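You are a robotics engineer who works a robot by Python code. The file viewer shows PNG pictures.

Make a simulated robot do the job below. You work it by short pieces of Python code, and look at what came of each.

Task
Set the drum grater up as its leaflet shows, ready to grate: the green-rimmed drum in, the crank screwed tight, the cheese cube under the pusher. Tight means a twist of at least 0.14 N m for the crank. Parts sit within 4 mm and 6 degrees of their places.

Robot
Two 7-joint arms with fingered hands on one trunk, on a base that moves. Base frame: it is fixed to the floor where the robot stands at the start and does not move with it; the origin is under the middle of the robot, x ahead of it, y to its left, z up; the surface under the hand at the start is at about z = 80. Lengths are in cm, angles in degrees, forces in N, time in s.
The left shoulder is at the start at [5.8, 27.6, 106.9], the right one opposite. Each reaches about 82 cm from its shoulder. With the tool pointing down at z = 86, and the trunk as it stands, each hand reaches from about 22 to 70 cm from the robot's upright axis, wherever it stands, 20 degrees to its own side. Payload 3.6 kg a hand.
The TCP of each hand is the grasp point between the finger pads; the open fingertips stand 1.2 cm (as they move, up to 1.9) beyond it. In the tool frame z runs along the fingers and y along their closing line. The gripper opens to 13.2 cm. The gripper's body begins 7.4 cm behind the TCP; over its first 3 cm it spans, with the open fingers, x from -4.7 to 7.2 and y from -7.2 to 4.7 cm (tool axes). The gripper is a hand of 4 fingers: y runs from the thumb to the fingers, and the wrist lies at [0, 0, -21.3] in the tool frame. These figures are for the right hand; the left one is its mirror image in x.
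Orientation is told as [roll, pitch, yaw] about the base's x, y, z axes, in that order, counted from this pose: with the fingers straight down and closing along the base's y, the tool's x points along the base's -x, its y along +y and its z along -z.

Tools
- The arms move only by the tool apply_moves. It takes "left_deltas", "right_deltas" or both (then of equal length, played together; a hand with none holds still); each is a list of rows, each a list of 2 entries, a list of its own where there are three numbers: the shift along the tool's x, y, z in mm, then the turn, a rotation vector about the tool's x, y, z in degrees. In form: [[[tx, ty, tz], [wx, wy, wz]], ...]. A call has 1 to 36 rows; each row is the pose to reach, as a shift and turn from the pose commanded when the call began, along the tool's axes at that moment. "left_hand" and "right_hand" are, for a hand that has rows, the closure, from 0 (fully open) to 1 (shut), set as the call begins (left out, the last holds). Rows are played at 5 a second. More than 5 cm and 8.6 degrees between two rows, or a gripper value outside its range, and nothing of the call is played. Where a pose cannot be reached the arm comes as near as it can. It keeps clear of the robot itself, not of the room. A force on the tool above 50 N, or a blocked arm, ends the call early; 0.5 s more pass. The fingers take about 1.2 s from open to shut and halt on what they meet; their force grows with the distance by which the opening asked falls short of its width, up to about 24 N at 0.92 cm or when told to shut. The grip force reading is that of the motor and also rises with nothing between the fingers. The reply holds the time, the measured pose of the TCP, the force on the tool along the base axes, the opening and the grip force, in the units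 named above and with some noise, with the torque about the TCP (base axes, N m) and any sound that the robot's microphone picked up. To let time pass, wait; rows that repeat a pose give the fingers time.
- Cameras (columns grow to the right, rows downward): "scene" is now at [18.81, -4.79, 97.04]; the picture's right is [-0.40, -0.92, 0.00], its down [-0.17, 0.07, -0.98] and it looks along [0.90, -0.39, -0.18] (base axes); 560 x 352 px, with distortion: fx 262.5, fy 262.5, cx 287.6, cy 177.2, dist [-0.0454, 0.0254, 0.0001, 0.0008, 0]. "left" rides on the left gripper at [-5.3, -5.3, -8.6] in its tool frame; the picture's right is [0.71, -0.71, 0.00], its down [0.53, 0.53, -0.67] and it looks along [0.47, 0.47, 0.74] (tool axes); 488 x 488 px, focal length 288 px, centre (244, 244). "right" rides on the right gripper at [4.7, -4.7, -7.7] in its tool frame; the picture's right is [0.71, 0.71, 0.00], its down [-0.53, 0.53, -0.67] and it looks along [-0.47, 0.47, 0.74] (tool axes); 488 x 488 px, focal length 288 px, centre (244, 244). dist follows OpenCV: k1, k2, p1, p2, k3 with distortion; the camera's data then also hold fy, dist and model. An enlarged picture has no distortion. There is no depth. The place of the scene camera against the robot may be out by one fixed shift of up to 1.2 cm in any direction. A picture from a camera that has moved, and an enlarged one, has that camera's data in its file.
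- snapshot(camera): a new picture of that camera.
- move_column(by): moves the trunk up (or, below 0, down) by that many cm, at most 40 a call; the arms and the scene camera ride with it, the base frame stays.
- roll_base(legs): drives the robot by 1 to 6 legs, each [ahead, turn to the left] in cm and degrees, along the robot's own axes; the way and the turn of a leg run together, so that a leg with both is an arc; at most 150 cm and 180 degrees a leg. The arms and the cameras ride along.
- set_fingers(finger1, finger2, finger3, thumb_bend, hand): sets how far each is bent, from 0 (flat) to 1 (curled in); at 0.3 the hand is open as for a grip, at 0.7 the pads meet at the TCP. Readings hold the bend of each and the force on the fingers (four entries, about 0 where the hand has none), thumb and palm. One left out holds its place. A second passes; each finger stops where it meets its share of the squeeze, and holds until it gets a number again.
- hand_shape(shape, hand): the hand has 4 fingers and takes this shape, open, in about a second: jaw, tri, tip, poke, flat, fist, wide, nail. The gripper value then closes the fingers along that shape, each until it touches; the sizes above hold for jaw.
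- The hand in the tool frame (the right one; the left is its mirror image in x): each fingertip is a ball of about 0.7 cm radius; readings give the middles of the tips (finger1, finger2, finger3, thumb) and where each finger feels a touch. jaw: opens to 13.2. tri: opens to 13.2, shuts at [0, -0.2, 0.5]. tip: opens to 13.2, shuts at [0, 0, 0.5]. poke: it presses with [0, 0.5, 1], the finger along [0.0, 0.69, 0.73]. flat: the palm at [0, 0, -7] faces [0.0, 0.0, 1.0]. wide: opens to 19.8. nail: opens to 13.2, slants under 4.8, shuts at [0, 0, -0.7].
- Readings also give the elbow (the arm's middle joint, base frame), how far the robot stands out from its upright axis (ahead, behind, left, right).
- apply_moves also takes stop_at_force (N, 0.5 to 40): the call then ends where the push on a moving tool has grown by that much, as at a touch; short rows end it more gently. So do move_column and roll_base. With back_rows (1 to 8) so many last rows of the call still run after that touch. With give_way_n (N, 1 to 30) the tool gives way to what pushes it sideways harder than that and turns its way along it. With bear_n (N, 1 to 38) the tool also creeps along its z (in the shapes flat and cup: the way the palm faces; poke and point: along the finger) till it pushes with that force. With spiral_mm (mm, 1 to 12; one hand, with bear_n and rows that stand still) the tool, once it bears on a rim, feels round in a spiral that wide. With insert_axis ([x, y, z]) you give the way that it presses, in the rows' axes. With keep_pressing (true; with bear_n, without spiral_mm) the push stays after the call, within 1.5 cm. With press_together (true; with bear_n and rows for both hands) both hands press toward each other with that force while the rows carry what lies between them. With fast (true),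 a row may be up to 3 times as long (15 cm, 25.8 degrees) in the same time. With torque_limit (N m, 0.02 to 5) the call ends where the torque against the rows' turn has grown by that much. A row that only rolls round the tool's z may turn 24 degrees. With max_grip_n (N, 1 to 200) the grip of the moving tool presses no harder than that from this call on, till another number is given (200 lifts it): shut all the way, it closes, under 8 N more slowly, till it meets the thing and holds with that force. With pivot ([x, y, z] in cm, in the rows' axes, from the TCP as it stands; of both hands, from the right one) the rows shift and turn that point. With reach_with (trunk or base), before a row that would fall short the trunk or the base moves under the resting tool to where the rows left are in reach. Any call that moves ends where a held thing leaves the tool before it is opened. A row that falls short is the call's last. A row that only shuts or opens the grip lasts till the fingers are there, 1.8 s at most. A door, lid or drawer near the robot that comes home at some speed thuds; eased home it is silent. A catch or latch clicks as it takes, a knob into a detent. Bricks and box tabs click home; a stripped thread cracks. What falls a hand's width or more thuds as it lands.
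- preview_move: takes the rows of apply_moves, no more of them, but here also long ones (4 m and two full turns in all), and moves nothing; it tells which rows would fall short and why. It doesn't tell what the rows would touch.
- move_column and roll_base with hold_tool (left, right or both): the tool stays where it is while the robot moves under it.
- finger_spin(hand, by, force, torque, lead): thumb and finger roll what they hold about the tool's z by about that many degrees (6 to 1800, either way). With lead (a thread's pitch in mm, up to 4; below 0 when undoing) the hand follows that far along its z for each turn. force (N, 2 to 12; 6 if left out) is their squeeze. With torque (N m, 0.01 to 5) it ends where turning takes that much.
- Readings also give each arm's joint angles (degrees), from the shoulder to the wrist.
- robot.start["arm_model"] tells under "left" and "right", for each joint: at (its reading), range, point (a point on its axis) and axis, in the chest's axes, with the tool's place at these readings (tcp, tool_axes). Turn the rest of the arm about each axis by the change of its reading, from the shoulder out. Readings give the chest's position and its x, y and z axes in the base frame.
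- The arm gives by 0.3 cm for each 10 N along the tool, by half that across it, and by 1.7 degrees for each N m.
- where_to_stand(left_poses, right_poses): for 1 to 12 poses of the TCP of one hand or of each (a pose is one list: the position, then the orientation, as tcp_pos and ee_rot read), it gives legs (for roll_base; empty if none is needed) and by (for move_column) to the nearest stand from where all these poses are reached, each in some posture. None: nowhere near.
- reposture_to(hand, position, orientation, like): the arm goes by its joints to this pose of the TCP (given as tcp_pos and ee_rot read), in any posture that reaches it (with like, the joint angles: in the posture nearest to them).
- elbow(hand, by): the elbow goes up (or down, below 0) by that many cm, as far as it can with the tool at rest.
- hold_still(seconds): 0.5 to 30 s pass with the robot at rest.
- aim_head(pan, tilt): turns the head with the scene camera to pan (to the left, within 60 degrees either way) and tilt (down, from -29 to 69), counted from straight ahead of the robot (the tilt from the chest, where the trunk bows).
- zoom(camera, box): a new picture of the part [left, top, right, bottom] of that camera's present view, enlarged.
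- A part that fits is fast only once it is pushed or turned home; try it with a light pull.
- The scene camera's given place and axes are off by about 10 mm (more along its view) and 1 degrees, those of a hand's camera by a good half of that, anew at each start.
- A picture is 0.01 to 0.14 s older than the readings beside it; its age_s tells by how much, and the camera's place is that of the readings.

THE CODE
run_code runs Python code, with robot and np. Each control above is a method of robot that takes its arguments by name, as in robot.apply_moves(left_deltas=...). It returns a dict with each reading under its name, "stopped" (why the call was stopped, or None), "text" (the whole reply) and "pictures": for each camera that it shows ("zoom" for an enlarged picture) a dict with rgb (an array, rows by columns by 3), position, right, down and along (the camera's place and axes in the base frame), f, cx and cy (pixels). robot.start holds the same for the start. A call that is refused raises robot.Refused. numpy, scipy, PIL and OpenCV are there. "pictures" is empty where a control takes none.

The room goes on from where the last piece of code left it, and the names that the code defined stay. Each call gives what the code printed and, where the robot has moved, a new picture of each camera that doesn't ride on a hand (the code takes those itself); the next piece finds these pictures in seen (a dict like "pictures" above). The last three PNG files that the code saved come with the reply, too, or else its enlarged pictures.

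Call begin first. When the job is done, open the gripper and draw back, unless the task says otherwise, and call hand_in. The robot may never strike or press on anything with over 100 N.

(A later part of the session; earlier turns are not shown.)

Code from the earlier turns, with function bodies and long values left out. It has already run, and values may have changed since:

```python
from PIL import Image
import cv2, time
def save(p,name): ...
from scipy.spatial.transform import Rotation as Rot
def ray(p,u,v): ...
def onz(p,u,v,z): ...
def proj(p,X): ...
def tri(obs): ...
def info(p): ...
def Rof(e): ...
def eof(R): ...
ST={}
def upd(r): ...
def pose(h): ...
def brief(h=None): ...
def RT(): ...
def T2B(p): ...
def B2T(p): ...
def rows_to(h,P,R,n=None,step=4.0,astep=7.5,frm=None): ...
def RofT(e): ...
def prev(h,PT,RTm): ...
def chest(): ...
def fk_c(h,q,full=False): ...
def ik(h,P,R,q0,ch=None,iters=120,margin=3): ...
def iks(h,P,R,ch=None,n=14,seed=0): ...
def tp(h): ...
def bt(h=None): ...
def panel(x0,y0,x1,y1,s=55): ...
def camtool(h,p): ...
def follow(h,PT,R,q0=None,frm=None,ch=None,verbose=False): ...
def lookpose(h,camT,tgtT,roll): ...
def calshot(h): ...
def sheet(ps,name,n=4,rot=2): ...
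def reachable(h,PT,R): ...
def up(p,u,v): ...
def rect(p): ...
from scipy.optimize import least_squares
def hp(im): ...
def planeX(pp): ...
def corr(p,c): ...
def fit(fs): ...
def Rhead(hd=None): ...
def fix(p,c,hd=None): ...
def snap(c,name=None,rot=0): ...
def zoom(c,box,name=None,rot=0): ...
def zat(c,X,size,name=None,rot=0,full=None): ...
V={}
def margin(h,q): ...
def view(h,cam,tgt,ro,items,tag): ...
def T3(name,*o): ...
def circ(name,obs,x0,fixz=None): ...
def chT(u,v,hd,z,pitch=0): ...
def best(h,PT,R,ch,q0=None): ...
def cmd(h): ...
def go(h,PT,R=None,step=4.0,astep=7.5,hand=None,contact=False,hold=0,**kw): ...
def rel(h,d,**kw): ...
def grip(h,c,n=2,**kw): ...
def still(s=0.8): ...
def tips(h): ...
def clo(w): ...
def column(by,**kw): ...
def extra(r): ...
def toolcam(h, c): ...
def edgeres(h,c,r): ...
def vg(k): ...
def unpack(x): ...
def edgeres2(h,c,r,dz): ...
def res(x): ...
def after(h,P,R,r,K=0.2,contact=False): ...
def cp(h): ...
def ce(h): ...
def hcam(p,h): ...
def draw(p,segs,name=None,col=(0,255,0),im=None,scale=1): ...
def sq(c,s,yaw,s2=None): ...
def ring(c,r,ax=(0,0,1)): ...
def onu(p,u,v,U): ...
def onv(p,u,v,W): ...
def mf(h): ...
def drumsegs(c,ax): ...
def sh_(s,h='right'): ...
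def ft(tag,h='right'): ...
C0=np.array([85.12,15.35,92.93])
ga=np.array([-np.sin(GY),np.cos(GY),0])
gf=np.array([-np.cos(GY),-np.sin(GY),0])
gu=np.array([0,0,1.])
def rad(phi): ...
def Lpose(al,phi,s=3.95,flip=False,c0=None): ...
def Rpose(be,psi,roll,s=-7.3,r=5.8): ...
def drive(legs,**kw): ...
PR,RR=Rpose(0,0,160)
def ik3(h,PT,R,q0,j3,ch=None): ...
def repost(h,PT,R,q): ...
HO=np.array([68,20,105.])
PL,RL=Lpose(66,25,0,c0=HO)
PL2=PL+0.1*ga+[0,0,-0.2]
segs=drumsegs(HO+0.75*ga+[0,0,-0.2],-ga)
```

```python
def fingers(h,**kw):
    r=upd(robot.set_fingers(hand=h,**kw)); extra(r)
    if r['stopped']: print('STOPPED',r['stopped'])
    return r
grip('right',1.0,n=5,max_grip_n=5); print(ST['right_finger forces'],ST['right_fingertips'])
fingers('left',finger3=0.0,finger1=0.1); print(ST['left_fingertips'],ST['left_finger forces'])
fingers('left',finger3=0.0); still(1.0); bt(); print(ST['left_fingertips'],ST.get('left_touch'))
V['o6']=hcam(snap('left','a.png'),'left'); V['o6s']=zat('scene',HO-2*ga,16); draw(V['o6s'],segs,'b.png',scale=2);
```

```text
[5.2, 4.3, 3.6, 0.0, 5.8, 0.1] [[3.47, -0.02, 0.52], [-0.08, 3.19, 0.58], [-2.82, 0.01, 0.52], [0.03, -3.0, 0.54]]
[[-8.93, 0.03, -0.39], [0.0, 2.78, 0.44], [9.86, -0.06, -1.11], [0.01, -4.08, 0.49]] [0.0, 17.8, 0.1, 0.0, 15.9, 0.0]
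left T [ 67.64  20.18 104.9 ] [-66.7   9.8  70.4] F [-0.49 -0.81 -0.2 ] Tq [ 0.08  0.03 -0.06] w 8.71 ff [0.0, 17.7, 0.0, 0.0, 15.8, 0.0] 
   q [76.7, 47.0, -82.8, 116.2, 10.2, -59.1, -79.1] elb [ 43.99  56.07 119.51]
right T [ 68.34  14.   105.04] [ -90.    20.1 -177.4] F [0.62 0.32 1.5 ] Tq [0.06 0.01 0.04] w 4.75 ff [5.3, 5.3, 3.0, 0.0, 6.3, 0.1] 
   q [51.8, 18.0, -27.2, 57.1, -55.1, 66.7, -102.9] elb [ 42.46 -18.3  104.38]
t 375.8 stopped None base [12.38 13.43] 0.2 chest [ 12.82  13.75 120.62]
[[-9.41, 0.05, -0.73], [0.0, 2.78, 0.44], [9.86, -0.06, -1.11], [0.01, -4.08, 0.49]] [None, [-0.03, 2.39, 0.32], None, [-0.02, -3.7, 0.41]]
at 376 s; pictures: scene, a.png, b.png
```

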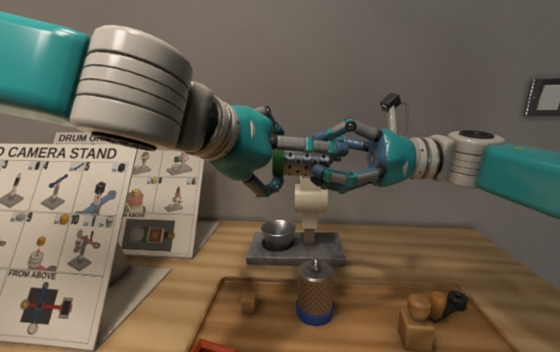

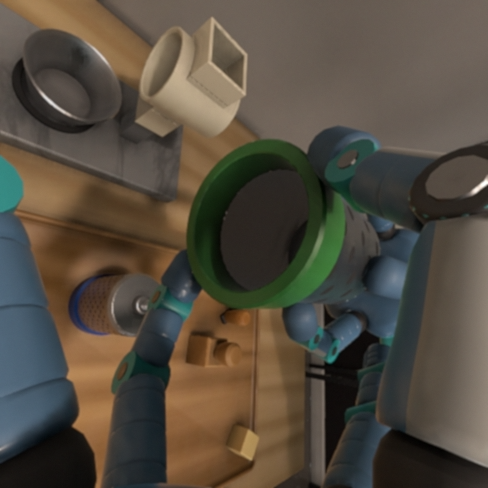

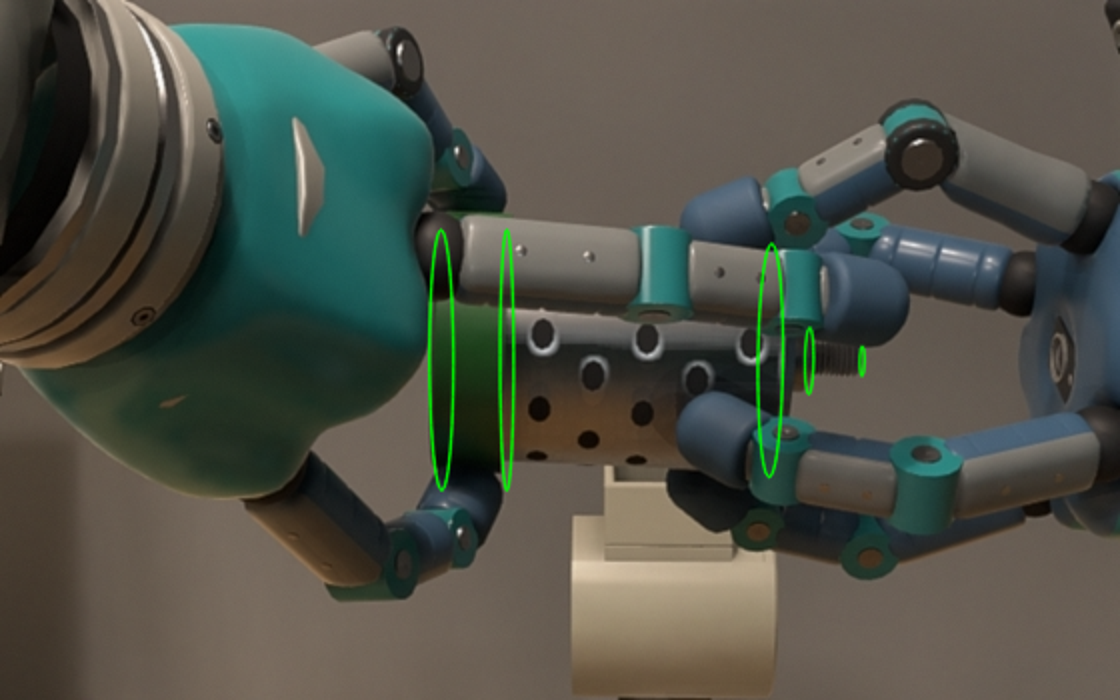

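```python
grip('right',clo(9.0),n=4); go('right',cp('right')-7*ga,step=2); grip('right',0,n=2); still(1.0); bt()
V['d1s']=zat('scene',HO-4*ga,12); V['d1r']=hcam(zat('right',HO-5*ga,11),'right'); V['d1l']=hcam(zat('left',HO-1*ga,9),'left'); LP1=cmd('left')
def big(p,name,s=2): Image.fromarray(cv2.resize(np.asarray(p['rgb']).astype(np.uint8),None,fx=s,fy=s,interpolation=cv2.INTER_CUBIC)).save(name)
big(V['d1s'],'a.png'); big(V['d1r'],'b.png'); big(V['d1l'],'c.png')
```

```text
left T [ 67.64  20.18 104.92] [-66.7   9.9  70.4] F [-0.08 -0.72  0.2 ] Tq [ 0.02 -0.01  0.  ] w 8.85 ff [0.0, 17.1, 0.0, 0.0, 16.4, 0.0] 
   q [76.7, 47.0, -82.8, 116.3, 10.2, -59.1, -79.0] elb [ 43.99  56.07 119.51]
right T [ 68.48   7.15 105.02] [ -89.8   20.  -177.2] F [ 0.5  -0.53  0.2 ] Tq [ 0.01 -0.   -0.02] w 13.16 ff [0.0, 0.1, 0.0, 0.1, 0.1, 0.0] 
   q [49.4, 24.4, -24.5, 58.0, -52.4, 72.8, -103.4] elb [ 41.39 -22.05 104.17]
t 381.1 stopped None base [12.38 13.43] 0.2 chest [ 12.82  13.75 120.62]
at 381 s; pictures: scene, a.png, b.png, c.png
```

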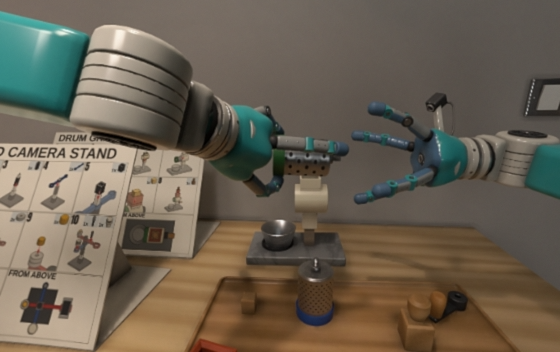

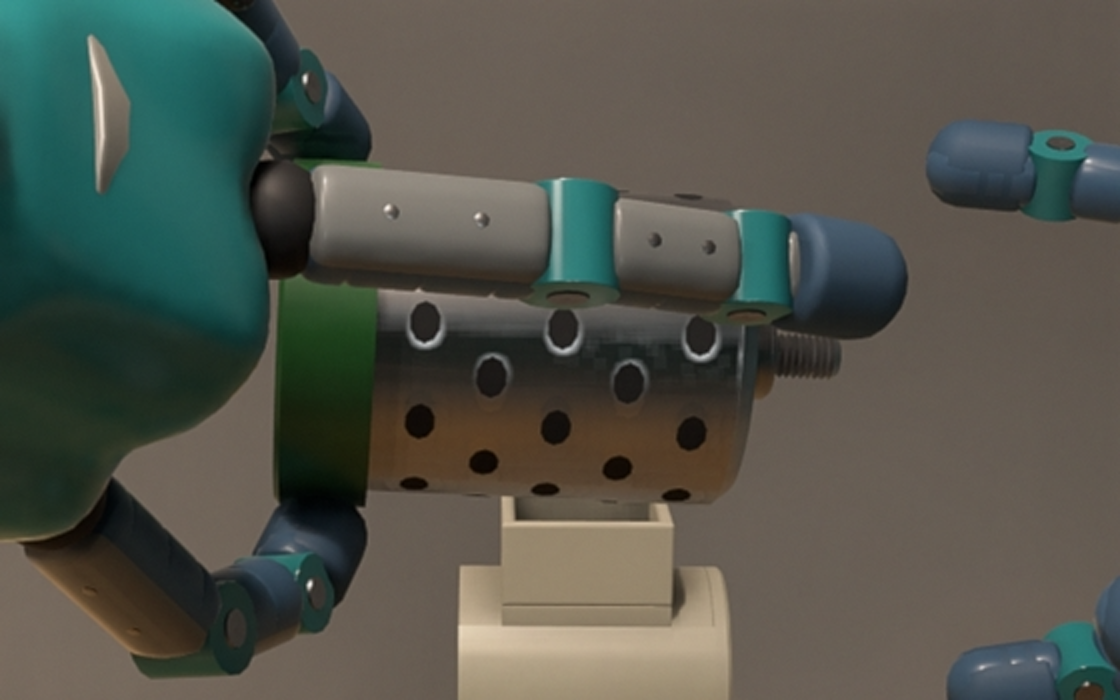

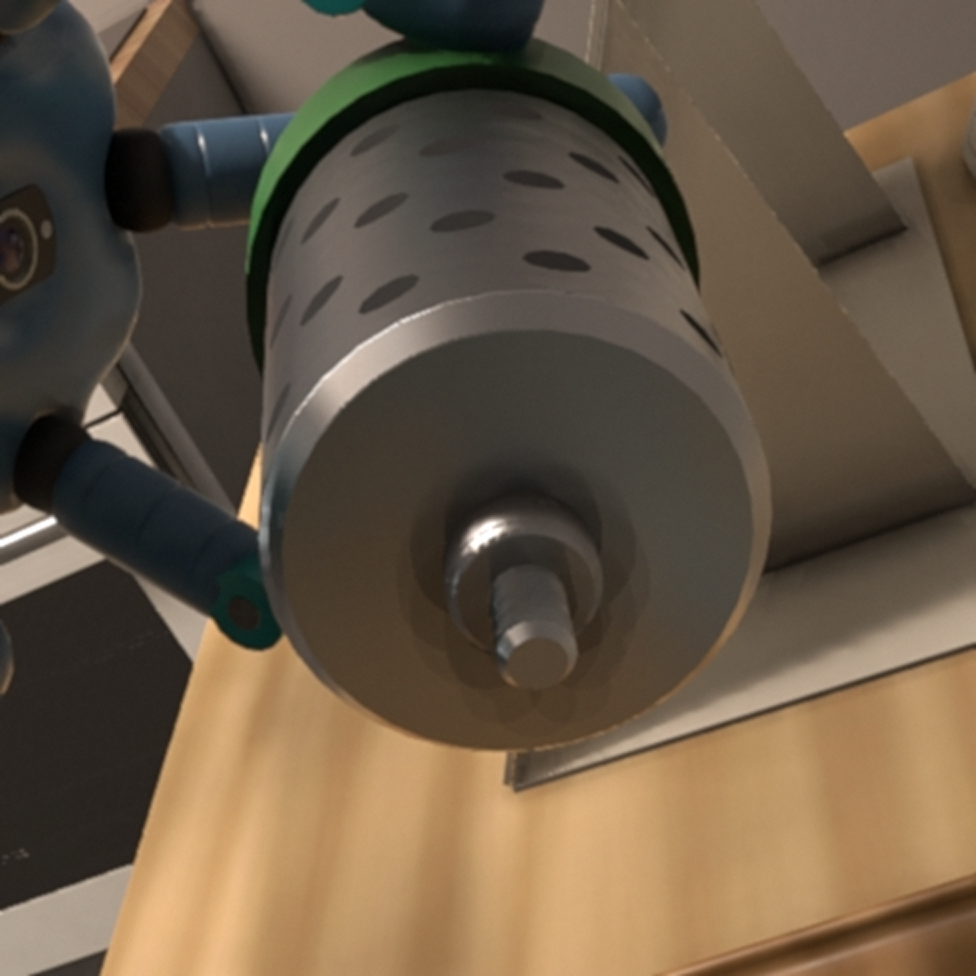

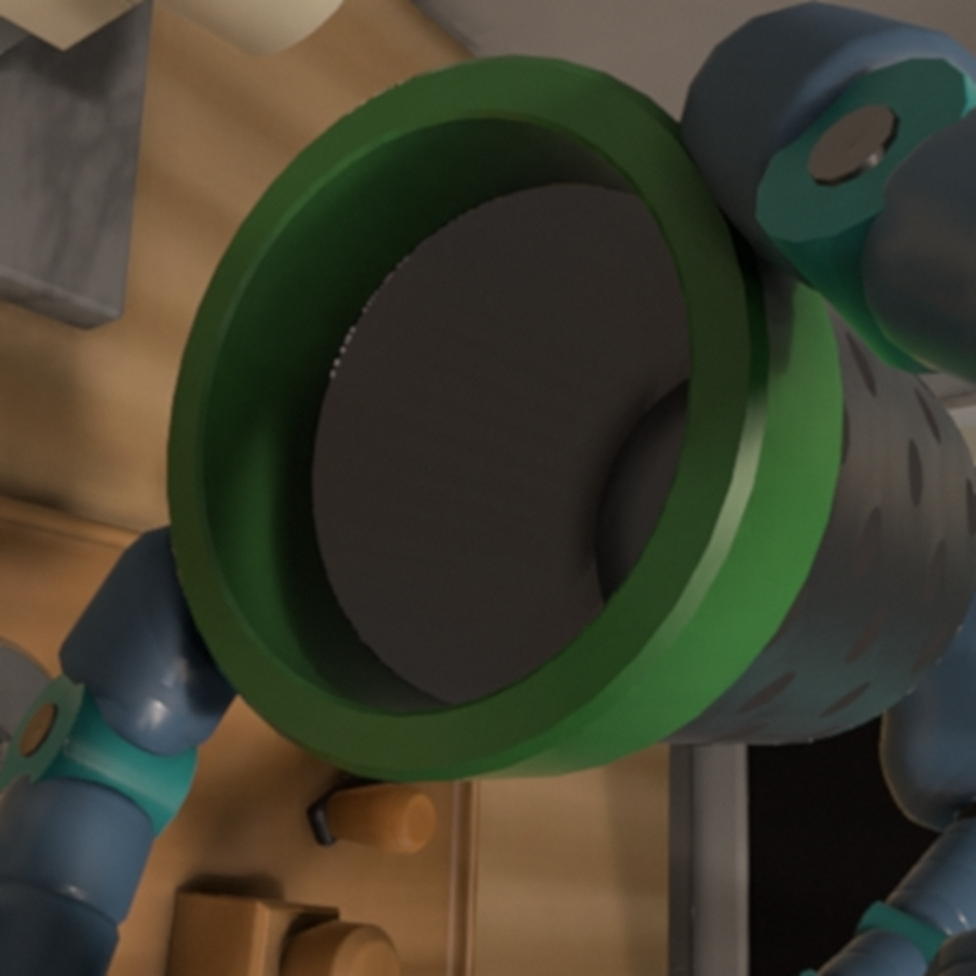

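```python
def cdist(p,c,r,ax,pts):
    ax=ax/np.linalg.norm(ax); a=np.cross(ax,[1,0.01,0.3]); a/=np.linalg.norm(a); b=np.cross(ax,a); t=np.linspace(0,2*np.pi,361)[:,None]
    uv=proj(p,c+r*(np.cos(t)*a+np.sin(t)*b)); out=[]
    cen=uv.mean(0)
    for q in pts:
        q=np.array(q,float); i=min(np.argmin(((uv-q)**2).sum(1)),359); tg_=uv[i+1]-uv[i-1 if i else 359]; nn=np.array([tg_[1],-tg_[0]])/np.linalg.norm(tg_)
        if nn@(uv[i]-cen)<0: nn=-nn
        out.append((q-uv[i])@nn)
    return np.array(out)*((c-p['position'])@p['along'])/p['f']
def pdist(p,X,uv): return (proj(p,X)-uv)*((X-p['position'])@p['along'])/p['f']
def sil(p,c,ax,r,pts):
    out=[]
    for q in pts:
        o,d=ray(p,*q); nn=np.cross(d,ax); out.append(abs((o-c)@nn)/np.linalg.norm(nn)-r)
    return np.array(out)
H2=lambda L:[(a/2,b/2) for a,b in L]
def dres(x):
    c=x[:3]; ax=np.array([x[3],-1,x[4]]); ax/=np.linalg.norm(ax); rr,rb,sa,sb,rf=x[5:10]; pr,pl,ps=dict(V['d1r']),V['d1l'],dict(V['d1s'])
    pr['position']=pr['position']+x[10:13]; ps['position']=ps['position']+x[13:16]
    return np.r_[cdist(pr,c+sa*ax,rb,ax,H2([(520,291),(771,510),(700,357),(260,530),(330,372)])),cdist(pr,c+sb*ax,rf,ax,H2([(520,328),(752,520),(281,540),(340,407),(690,392)])),
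      pdist(pr,c+9.6*ax,(269,331)),pdist(ps,c+9.6*ax,(419,178.5)),cdist(pr,c+1.5*ax,rr,ax,H2([(470,66),(262,255),(640,140)])),cdist(pr,c+1.5*ax,rb,ax,H2([(470,88),(310,175),(630,152)])),
      cdist(pl,c+1.5*ax,rr,ax,H2([(843,400),(800,595),(660,742)])),cdist(pl,c+0.12*ax,rr,ax,H2([(167,460),(520,55),(768,370),(420,780),(280,175),(690,620)])),sil(pl,c,ax,rb,H2([(740,742)])),
      sil(ps,c,ax,rb,H2([(380,490),(700,503),(690,195)])),sil(ps,c,ax,rr,H2([(320,503),(340,161)])),cdist(ps,c+1.5*ax,rr,ax,H2([(375,340)])),
      (x[5:10]-[2.98,2.65,7.45,7.7,2.45])*0.15,x[10:13]*0.3,x[13:16]*0.15]
s=least_squares(dres,np.r_[HO+0.75*ga,0,0,2.98,2.65,7.45,7.7,2.45,np.zeros(6)]); print(s.x,np.std(s.fun)); print(s.fun)
dc=s.x[:3]; dax=np.array([s.x[3],-1,s.x[4]]); dax/=np.linalg.norm(dax); print('drum yaw',np.degrees(np.arctan2(dax[0],-dax[1])),'pitch',np.degrees(np.arcsin(dax[2])))
DC=LP1[1].T@(T2B(dc)-LP1[0]); DA=LP1[1].T@T2B(dax); print(DC,DA)
```

```text
[ 68.    20.72 105.58   0.09  -0.06   2.94   2.68   7.51   7.76   2.44
  -0.07   0.1    0.34  -0.02   0.     0.3 ] 0.0318175164679436
[ 0.01  0.01 -0.02 -0.    0.    0.   -0.    0.02  0.02 -0.04 -0.02 -0.03
  0.    0.    0.   -0.1  -0.05  0.03  0.02  0.05  0.02  0.06  0.05  0.03
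  0.01 -0.04  0.01  0.02 -0.01 -0.06  0.01 -0.03 -0.02  0.02  0.    0.
 -0.01  0.    0.01  0.01 -0.   -0.02  0.03  0.1  -0.    0.    0.04]
drum yaw 5.1672544522575485 pitch -3.309395986456998
[-0.44 -0.74 -0.04] [0.88 0.03 0.47]
at 381 s; pictures: none, as the robot has not moved
```

```python
go('right',[62,-8,114],RR); rel('left',[0,0,7]); column(-8); bt()
def align(a,b):
    a=a/np.linalg.norm(a); b=b/np.linalg.norm(b); w=np.cross(a,b); s=np.linalg.norm(w)
    return Rot.from_rotvec(w/max(s,1e-9)*np.arctan2(s,a@b)).as_matrix()
def drumpose(s,off=(0,0,0),R=None):
    R=RI if R is None else R
    return C0+s*ga+np.array(off)-B2T(R@DC),R
RI=align(RL@DA,T2B(-ga))@RL
q=None;frm=None
for P,R in [drumpose(14,(0,0,8)),drumpose(14),drumpose(4.7)]:
    q,w,pts=follow('left',P,R,q,frm); frm=(T2B(P),R); print(P,q,round(w,2),'elb',B2T(pts[3]),'wr',B2T(pts[5]))
reachable('left',*drumpose(14,(0,0,8)))
for ro in range(-180,180,30):
    P,R=lookpose('right',np.array([76,8,114.]),(85,19,93),ro); q,w,pts=follow('right',P,R); print(ro,P,eof(RT().T@R),q,round(w,2))
```

```text
left T [ 67.6   20.31 104.11] [-66.8   9.8  70.4] F [-0.27 -0.36 -0.5 ] Tq [ 0.01  0.02 -0.01] w 8.94 ff [0.0, 16.9, 0.0, 0.1, 16.1, 0.0] 
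   q [82.7, 50.8, -75.1, 120.2, 22.4, -62.3, -85.9] elb [ 44.67  57.03 114.98]
right T [ 62.14  -7.97 106.31] [ -89.8   19.7 -177.4] F [-0.09  0.4  -0.7 ] Tq [-0.02 -0.    0.03] w 13.16 ff [0.1, 0.0, 0.1, 0.0, 0.0, 0.0] 
   q [38.9, 44.6, -9.4, 82.1, -45.3, 79.8, -86.7] elb [ 36.03 -33.49  97.4 ]
t 384.9 stopped None base [12.38 13.43] 0.2 chest [ 13.13  13.68 112.56]
[ 84.11  28.89 100.34] [  82.31   49.31  -83.35   78.7    33.34  -18.55 -100.78] 0.01 elb [ 44.66  56.09 114.11] wr [ 66.57  38.19 108.01]
[84.11 28.89 92.34] [ 70.42  43.48 -76.24  72.96  20.51 -16.23 -99.09] 0.0 elb [ 44.33  55.17 107.41] wr [ 66.57  38.19 100.01]
[84.49 19.6  92.34] [ 72.9   30.48 -74.54  66.11  18.13 -22.85 -98.52] 0.0 elb [ 46.44  48.39 106.12] wr [ 66.94  28.9  100.01]
-180 [ 80.36  13.58 103.64] [-70.85  43.38 154.53] [  64.52   26.86  -41.11   72.06 -108.18   29.39  -57.34] 0.01
-150 [ 80.44  13.59 103.68] [-71.27  26.7  129.26] [  61.99   20.14  -38.08   81.51 -157.95   45.54    4.01] 0.01
-120 [ 80.51  13.57 103.7 ] [-64.44  11.31 106.48] [  78.57   21.77  -58.41   77.48 -160.56   64.85   52.15] 0.01
-90 [ 80.58  13.51 103.69] [-52.38  -0.29  82.63] [  84.69    8.27  -49.2    58.08 -159.58   82.28   64.47] 0.01
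-60 [ 80.61  13.43 103.67] [-36.59  -5.75  56.77] [  98.56   -4.52  -37.83   22.   -156.53   84.78   74.83] 1.13
-30 [ 80.59  13.36 103.62] [-19.98  -3.67  30.37] [ 104.73   -4.33  -40.86    9.27 -139.94   88.91   91.14] 4.75
0 [ 80.55  13.31 103.58] [-5.96  5.4   5.56] [ 119.07   26.7  -111.49   75.46  -85.92   55.26 -169.  ] 19.53
30 [ 80.47  13.3  103.54] [  3.41  19.37 -17.43] [ 101.93   14.68  -76.7    22.87  -60.     96.03 -166.89] 17.57
60 [ 80.39  13.32 103.52] [  6.7   35.8  -40.91] [  94.05   15.35  -48.95   20.56  -75.27   96.92 -163.92] 11.21
90 [ 80.33  13.38 103.52] [  0.19  51.82 -70.49] [  88.83   15.95  -40.34   20.18  -70.54   88.71 -162.97] 7.09
120 [ 80.3   13.45 103.55] [ -24.62   61.79 -116.45] [  90.24   11.3   -30.34    5.    -68.59   79.81 -163.82] 2.96
150 [ 80.32  13.53 103.59] [ -57.08   57.66 -169.72] [  70.76   18.63  -26.7    45.82  -78.24   55.46 -121.65] 0.01
at 385 s; pictures: scene
```

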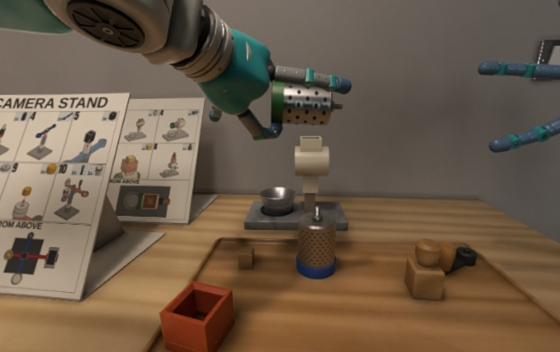

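```python
def drumpose(gap,off=(0,0,0),dyaw=0):
    "gap: from the housing's mouth (s=3.2) to the drum's front face"
    R=Rot.from_euler('z',dyaw,degrees=True).as_matrix()@RI
    return C0+(3.2+gap)*ga+np.array(off)-B2T(R@(DC+7.75*DA)),R
q=None;frm=None
for P,R in [drumpose(2.8,(0,0,8),12),drumpose(2.8,dyaw=12),drumpose(0.6),drumpose(-6.2)]:
    q,w,pts=follow('left',P,R,q,frm); frm=(T2B(P),R); print(P,q,round(w,2),'elb',B2T(pts[3]),'wr',B2T(pts[5]))
go('left',*drumpose(2.8,(0,0,10),12),step=2.5); upd(robot.aim_head(pan=15,tilt=12))
go('left',*drumpose(2.8,(0,0,0),12),step=2,stop_at_force=4); still(0.6); bt('left')
V['i1']=hcam(snap('left'),'left'); big(V['i1'],'a.png')
```

```text
[ 82.62  28.33 100.34] [ 78.56  46.92 -76.26  86.79  21.05 -40.09 -89.24] 0.0 elb [ 44.88  55.52 112.15] wr [ 63.53  33.77 108.01]
[82.62 28.33 92.34] [ 69.55  41.8  -75.23  81.37   8.28 -36.74 -84.  ] 0.0 elb [ 44.47  54.51 106.66] wr [ 63.53  33.77 100.01]
[84.21 26.44 92.34] [ 73.69  40.85 -80.72  71.84  14.62 -17.51 -89.59] 0.0 elb [ 45.31  53.44 108.25] wr [ 66.67  35.74 100.01]
[84.49 19.65 92.34] [ 76.02  31.29 -80.58  66.25  14.74 -21.84 -89.44] 0.01 elb [ 46.82  48.32 107.62] wr [ 66.93  28.95 100.01]
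left T [82.71 28.25 92.13] [-68.2  13.4  79.1] F [ 0.05 -0.31 -1.1 ] Tq [0.05 0.04 0.01] w 8.95 ff [0.0, 16.9, 0.0, 0.1, 16.0, 0.0] 
   q [69.3, 42.0, -74.6, 82.1, 8.5, -37.1, -84.3] elb [ 44.54  54.42 106.42]
t 392.7 stopped None base [12.38 13.43] 0.2 chest [ 13.17  13.68 112.56]
at 393 s; pictures: scene, a.png
```

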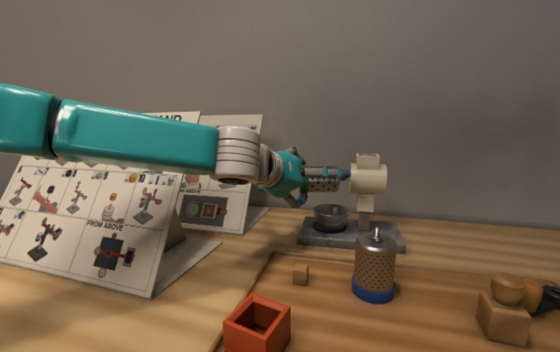

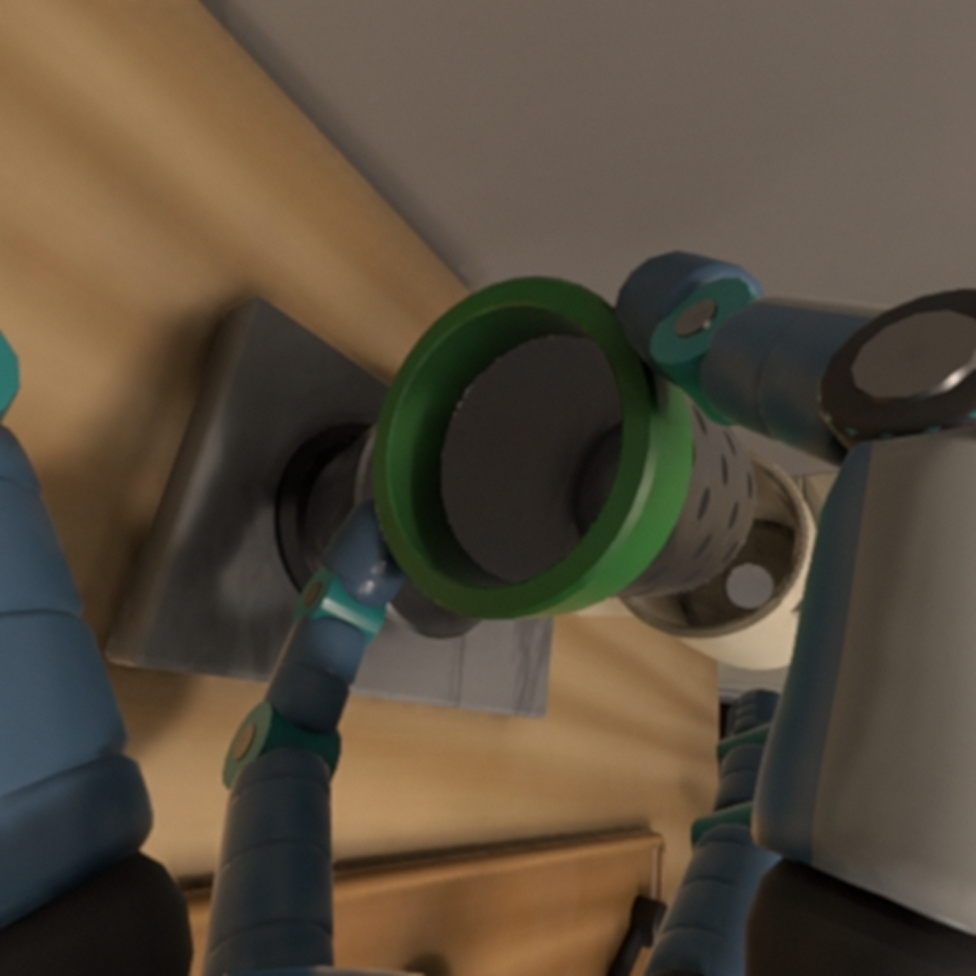

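```python
go('left',*drumpose(0.8),step=0.8,astep=3,stop_at_force=3); still(0.6); bt('left')
P,R=lookpose('right',np.array([79,12,119.]),(85,19,93),-180)
if reachable('right',P,R): go('right',P,R)
upd(robot.aim_head(pan=3,tilt=10)); still(0.6); bt('right')
V['i2s']=zat('scene',C0+4*ga,10); V['i2r']=hcam(zat('right',C0+5*ga,15),'right'); V['i2l']=hcam(zat('left',C0+3.5*ga,9),'left')
big(V['i2s'],'a.png'); big(V['i2r'],'b.png'); big(V['i2l'],'c.png')
```

```text
left T [84.29 26.55 92.24] [-68.2  13.   67.2] F [ 0.1  -0.85 -1.  ] Tq [ 0.03 -0.02 -0.02] w 8.95 ff [0.1, 16.9, 0.0, 0.0, 15.9, 0.1] 
   q [73.6, 41.5, -80.5, 73.2, 14.5, -18.4, -89.5] elb [ 45.43  54.07 108.26]
t 394.7 stopped None base [12.38 13.43] 0.2 chest [ 13.17  13.68 112.56]
right T [ 81.54  15.02 107.43] [-52.6  38.6 165.3] F [ 0.63  0.09 -0.1 ] Tq [ 0.    0.01 -0.03] w 13.16 ff [0.0, 0.0, 0.0, 0.1, 0.2, 0.0] 
   q [79.9, 26.4, -47.1, 63.2, -105.7, 45.0, -49.2] elb [ 48.55 -17.61 110.36]
t 398.9 stopped None base [12.38 13.43] 0.2 chest [ 13.19  13.68 112.56]
at 399 s; pictures: scene, a.png, b.png, c.png
```

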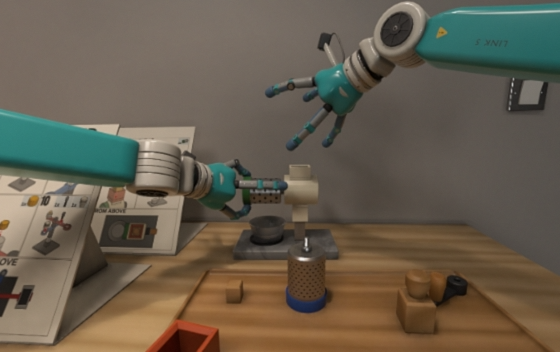

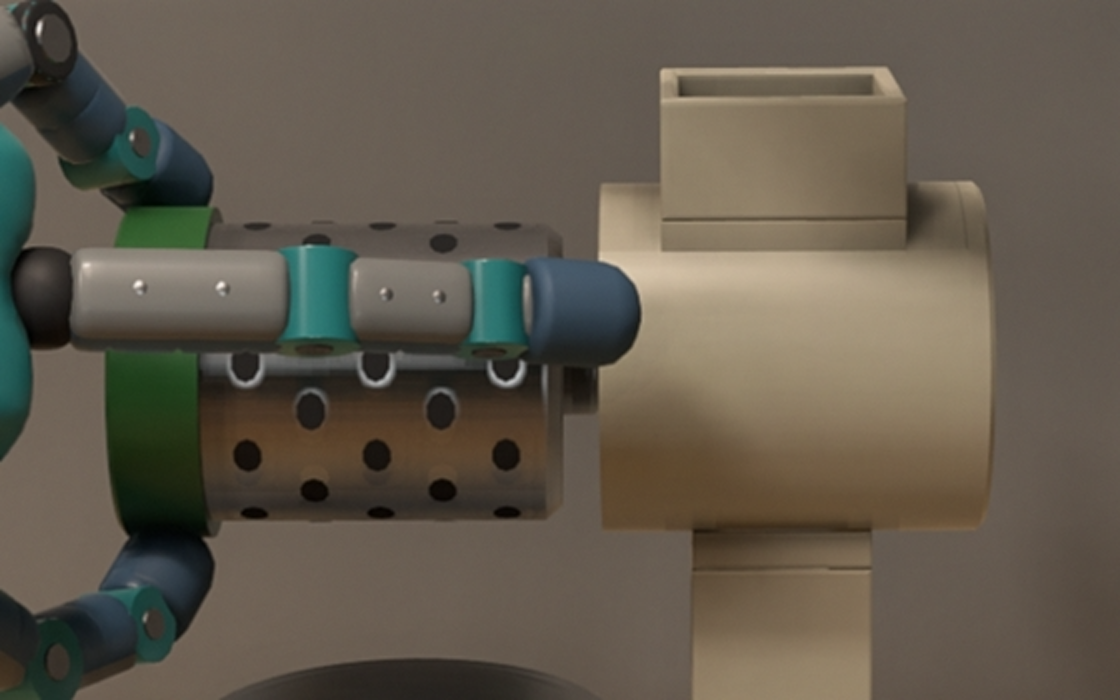

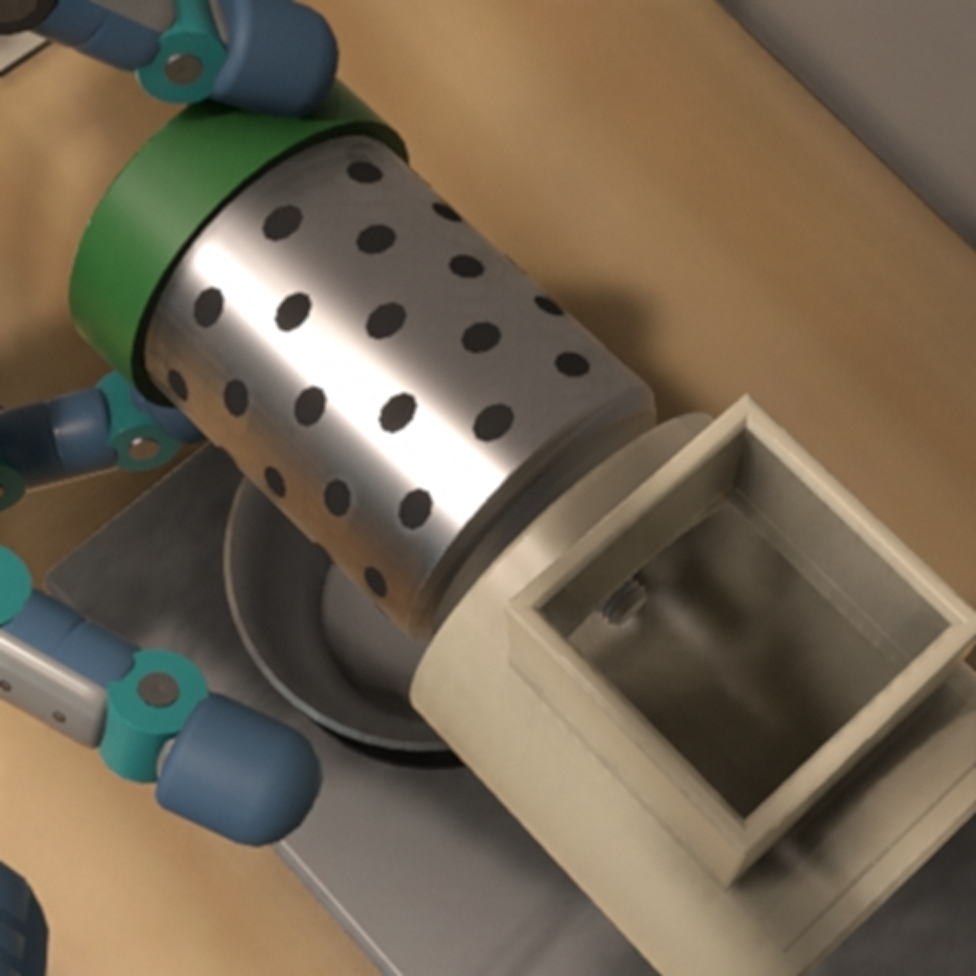

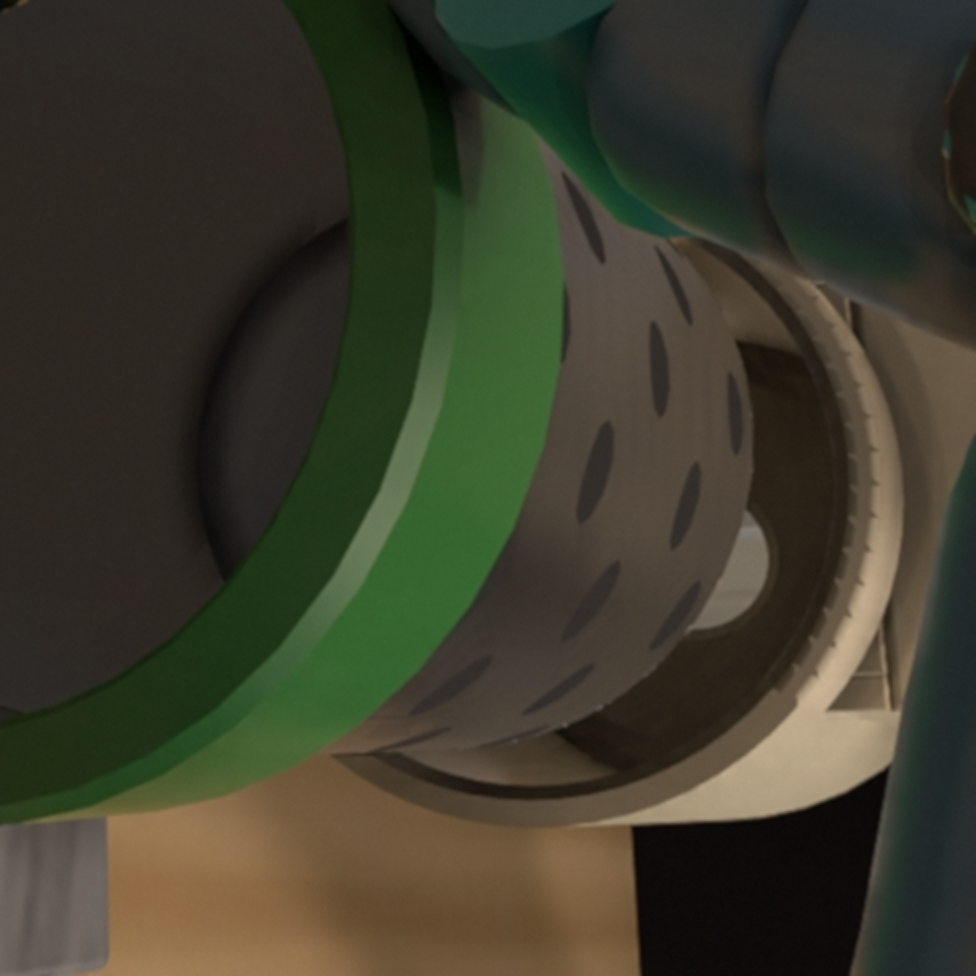

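```python
def fitaxis(obs,r0,c0=None):
    "obs: [(pic,pts)], returns offset (toward robot, up) at the mouth plane, slopes in degrees and radius"
    c0=C0+3.2*ga if c0 is None else c0
    def f(x):
        c=c0+x[0]*gf+x[1]*gu; ax=ga+np.radians(x[2])*gf+np.radians(x[3])*gu; ax/=np.linalg.norm(ax)
        return np.concatenate([sil(p,c,ax,x[4],pts) for p,pts in obs]+[[(x[4]-r0)*0.1]])
    s=least_squares(f,[0,0,0,0,r0]); return s.x,np.std(s.fun)
print('drum',fitaxis([(V['i2s'],H2([(230,224),(540,224),(230,520),(540,520)])),(V['i2r'],H2([(415,172),(640,380),(180,411),(405,633)]))],2.67))
print('hous',fitaxis([(V['i2s'],H2([(605,184),(960,181),(605,528),(965,528)])),(V['i2r'],H2([(415,702),(680,975),(708,416)]))],3.12))
```

```text
drum (array([-0.19, -0.45,  1.96,  0.83,  2.67]), np.float64(0.009292899316395337))
hous (array([ 0.08, -0.09,  1.44,  0.4 ,  3.1 ]), np.float64(0.019230029563854854))
at 399 s; pictures: none, as the robot has not moved
```

```python
OFF=0.27*gf+0.36*gu
go('left',*drumpose(0.4,OFF),step=0.3,stop_at_force=3); still(0.6); bt('left')
V['i3s']=zat('scene',C0+4*ga,10); V['i3r']=hcam(zat('right',C0+3*ga,17),'right'); V['i3l']=hcam(zat('left',C0+3.5*ga,9),'left')
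big(V['i3s'],'a.png'); big(V['i3r'],'b.png'); big(V['i3l'],'c.png')
```

```text
left T [83.85 26.19 92.62] [-68.2  12.8  67.5] F [ 0.18 -0.13 -0.5 ] Tq [ 0.01  0.   -0.02] w 8.95 ff [0.0, 16.9, 0.0, 0.0, 16.0, 0.0] 
   q [74.0, 41.7, -80.5, 74.5, 14.7, -19.6, -89.4] elb [ 45.6   53.85 108.61]
t 400.5 stopped None base [12.38 13.43] 0.2 chest [ 13.19  13.68 112.56]
at 400 s; pictures: scene, a.png, b.png, c.png
```

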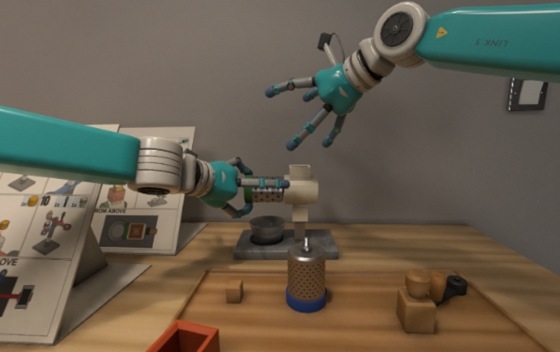

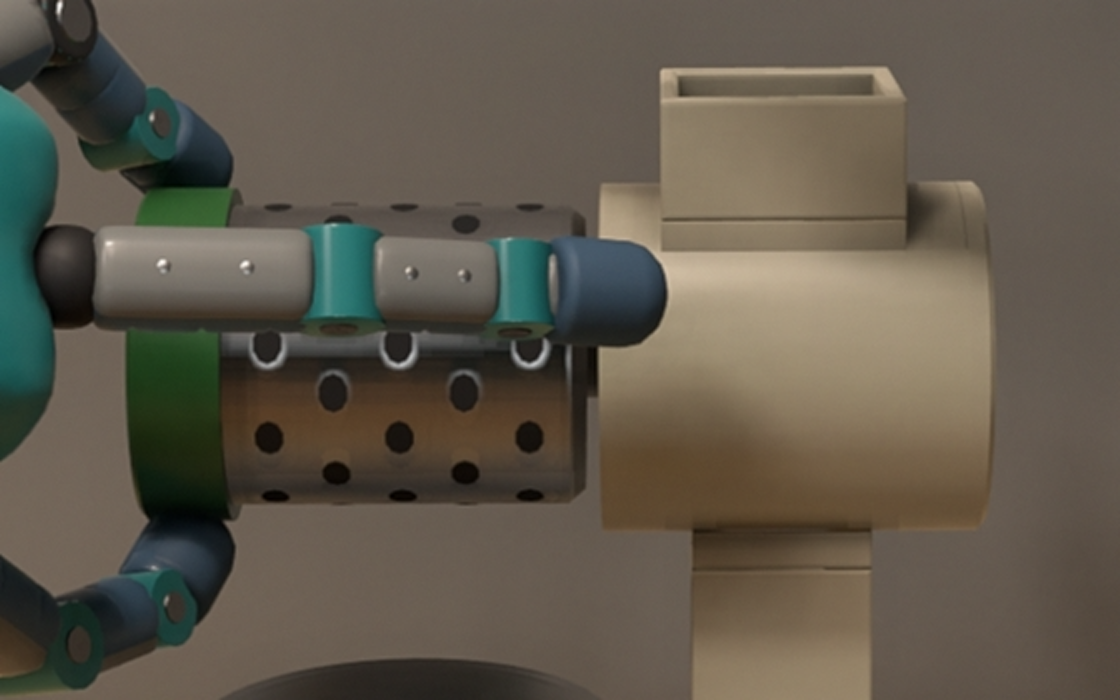

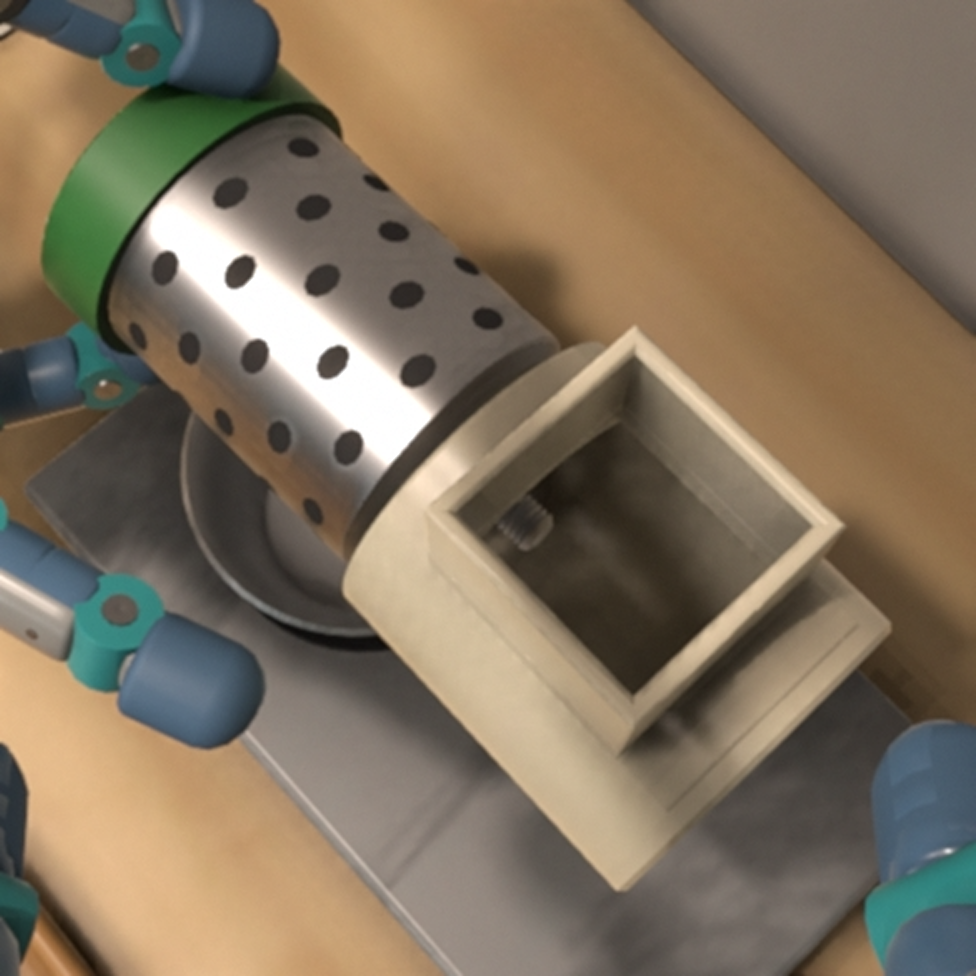

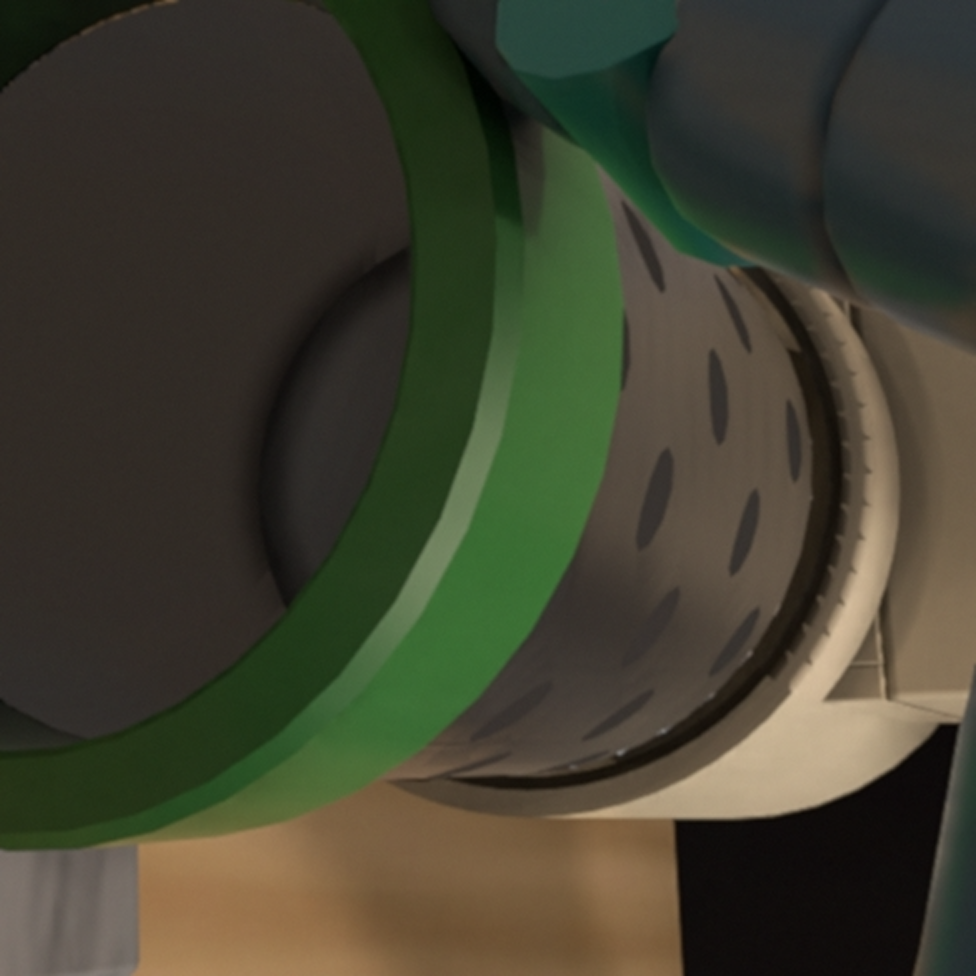

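```python
print('drum',fitaxis([(V['i3s'],H2([(250,206),(560,206),(250,502),(560,502)])),(V['i3r'],H2([(346,147),(550,334),(140,360),(340,556)]))],2.67))
print('hous',fitaxis([(V['i3s'],H2([(605,184),(960,181),(605,528),(965,528)])),(V['i3r'],H2([(346,594),(615,885),(600,345),(886,618)]))],3.12))
for gap in (-0.3,-1.2,-2.5,-4.0,-5.2):
    r=go('left',*drumpose(gap,OFF-0.03*gu),step=0.3,stop_at_force=3,contact=True); still(0.6); print(gap,tp('left')[0],mf('left'),B2T(ST['left_wrist_torque']))
    if r['stopped'] or np.linalg.norm(mf('left'))>4: break
V['i4s']=zat('scene',C0+2*ga,10); big(V['i4s'],'a.png')
```

```text
drum (array([ 0.13, -0.04,  2.28,  0.89,  2.66]), np.float64(0.010512869532942016))
hous (array([ 0.1 , -0.09,  0.05,  0.09,  3.09]), np.float64(0.014999053665684364))
-0.3 [83.94 25.53 92.55] [ 0.11 -0.02 -0.72] [ 0.05 -0.01 -0.01]
-1.2 [83.98 24.59 92.54] [ 0.19  0.11 -0.73] [ 0.04 -0.01 -0.02]
-2.5 [84.05 23.37 92.41] [ 0.02 -0.01 -0.53] [0.03 0.   0.03]
-4.0 [84.1  21.9  92.53] [-0.22  0.09 -0.8 ] [ 0.04  0.01 -0.01]
-5.2 [84.24 20.5  92.63] [ 0.39 -0.05 -0.94] [ 0.02  0.01 -0.01]
at 410 s; pictures: scene, a.png
```

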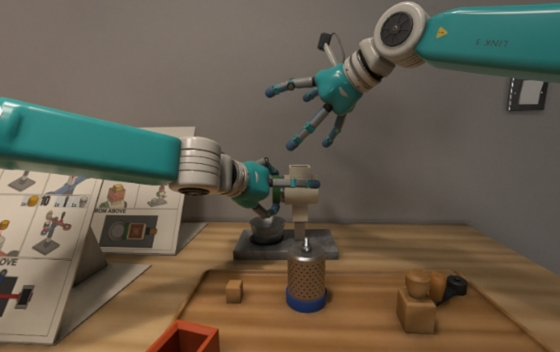

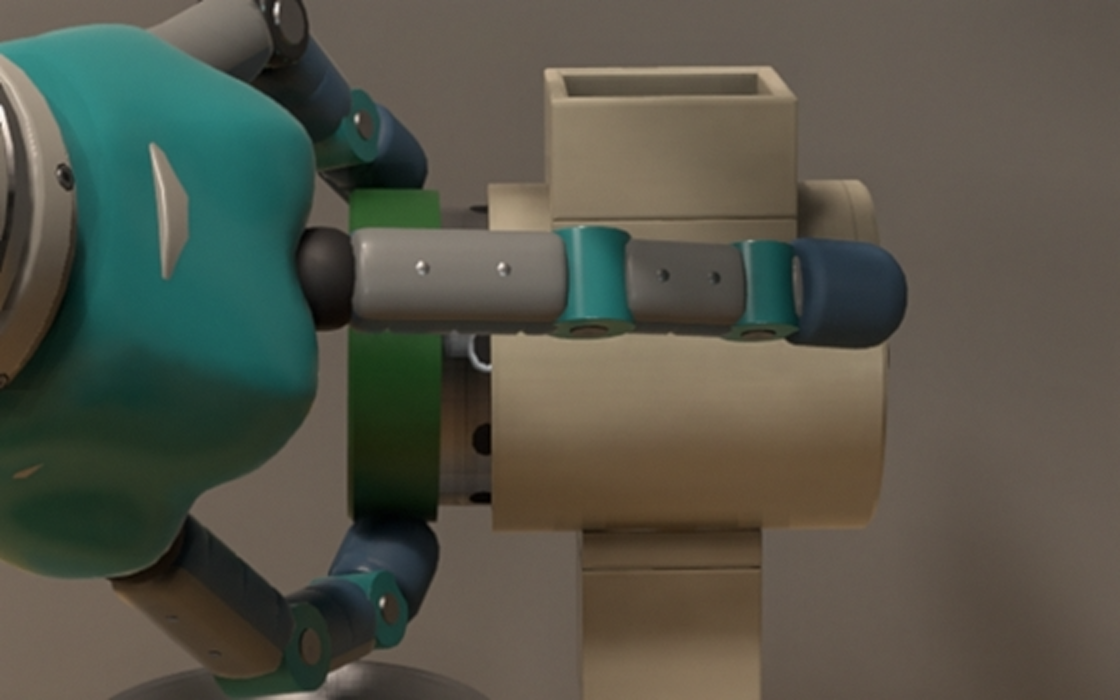

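```python
for gap in (-5.7,-5.9,-6.05,-6.2,-6.35):
    r=go('left',*drumpose(gap,OFF-0.03*gu),step=0.2,contact=True,hold=3); print(gap,tp('left')[0],mf('left'),B2T(ST['left_wrist_torque']))
    if r['stopped'] or mf('left')@ga>2.5: break
GAP=gap
V['i5s']=zat('scene',C0,10); big(V['i5s'],'a.png'); V['i5r']=hcam(zat('right',C0,17),'right'); big(V['i5r'],'b.png')
```

```text
-5.7 [84.17 20.21 92.46] [ 2.17  0.96 -1.48] [0.01 0.06 0.01]
-5.9 [84.23 20.01 92.52] [ 2.49  1.02 -1.94] [ 0.02 -0.01  0.06]
-6.05 [84.15 19.83 92.52] [ 2.23  1.24 -1.12] [-0.    0.02 -0.01]
-6.2 [84.17 19.71 92.52] [ 2.61  1.54 -0.21] [-0.    0.03 -0.02]
-6.35 [84.23 19.49 92.58] [ 2.51  1.64 -1.49] [-0.    0.04  0.02]
at 415 s; pictures: scene, a.png, b.png
```

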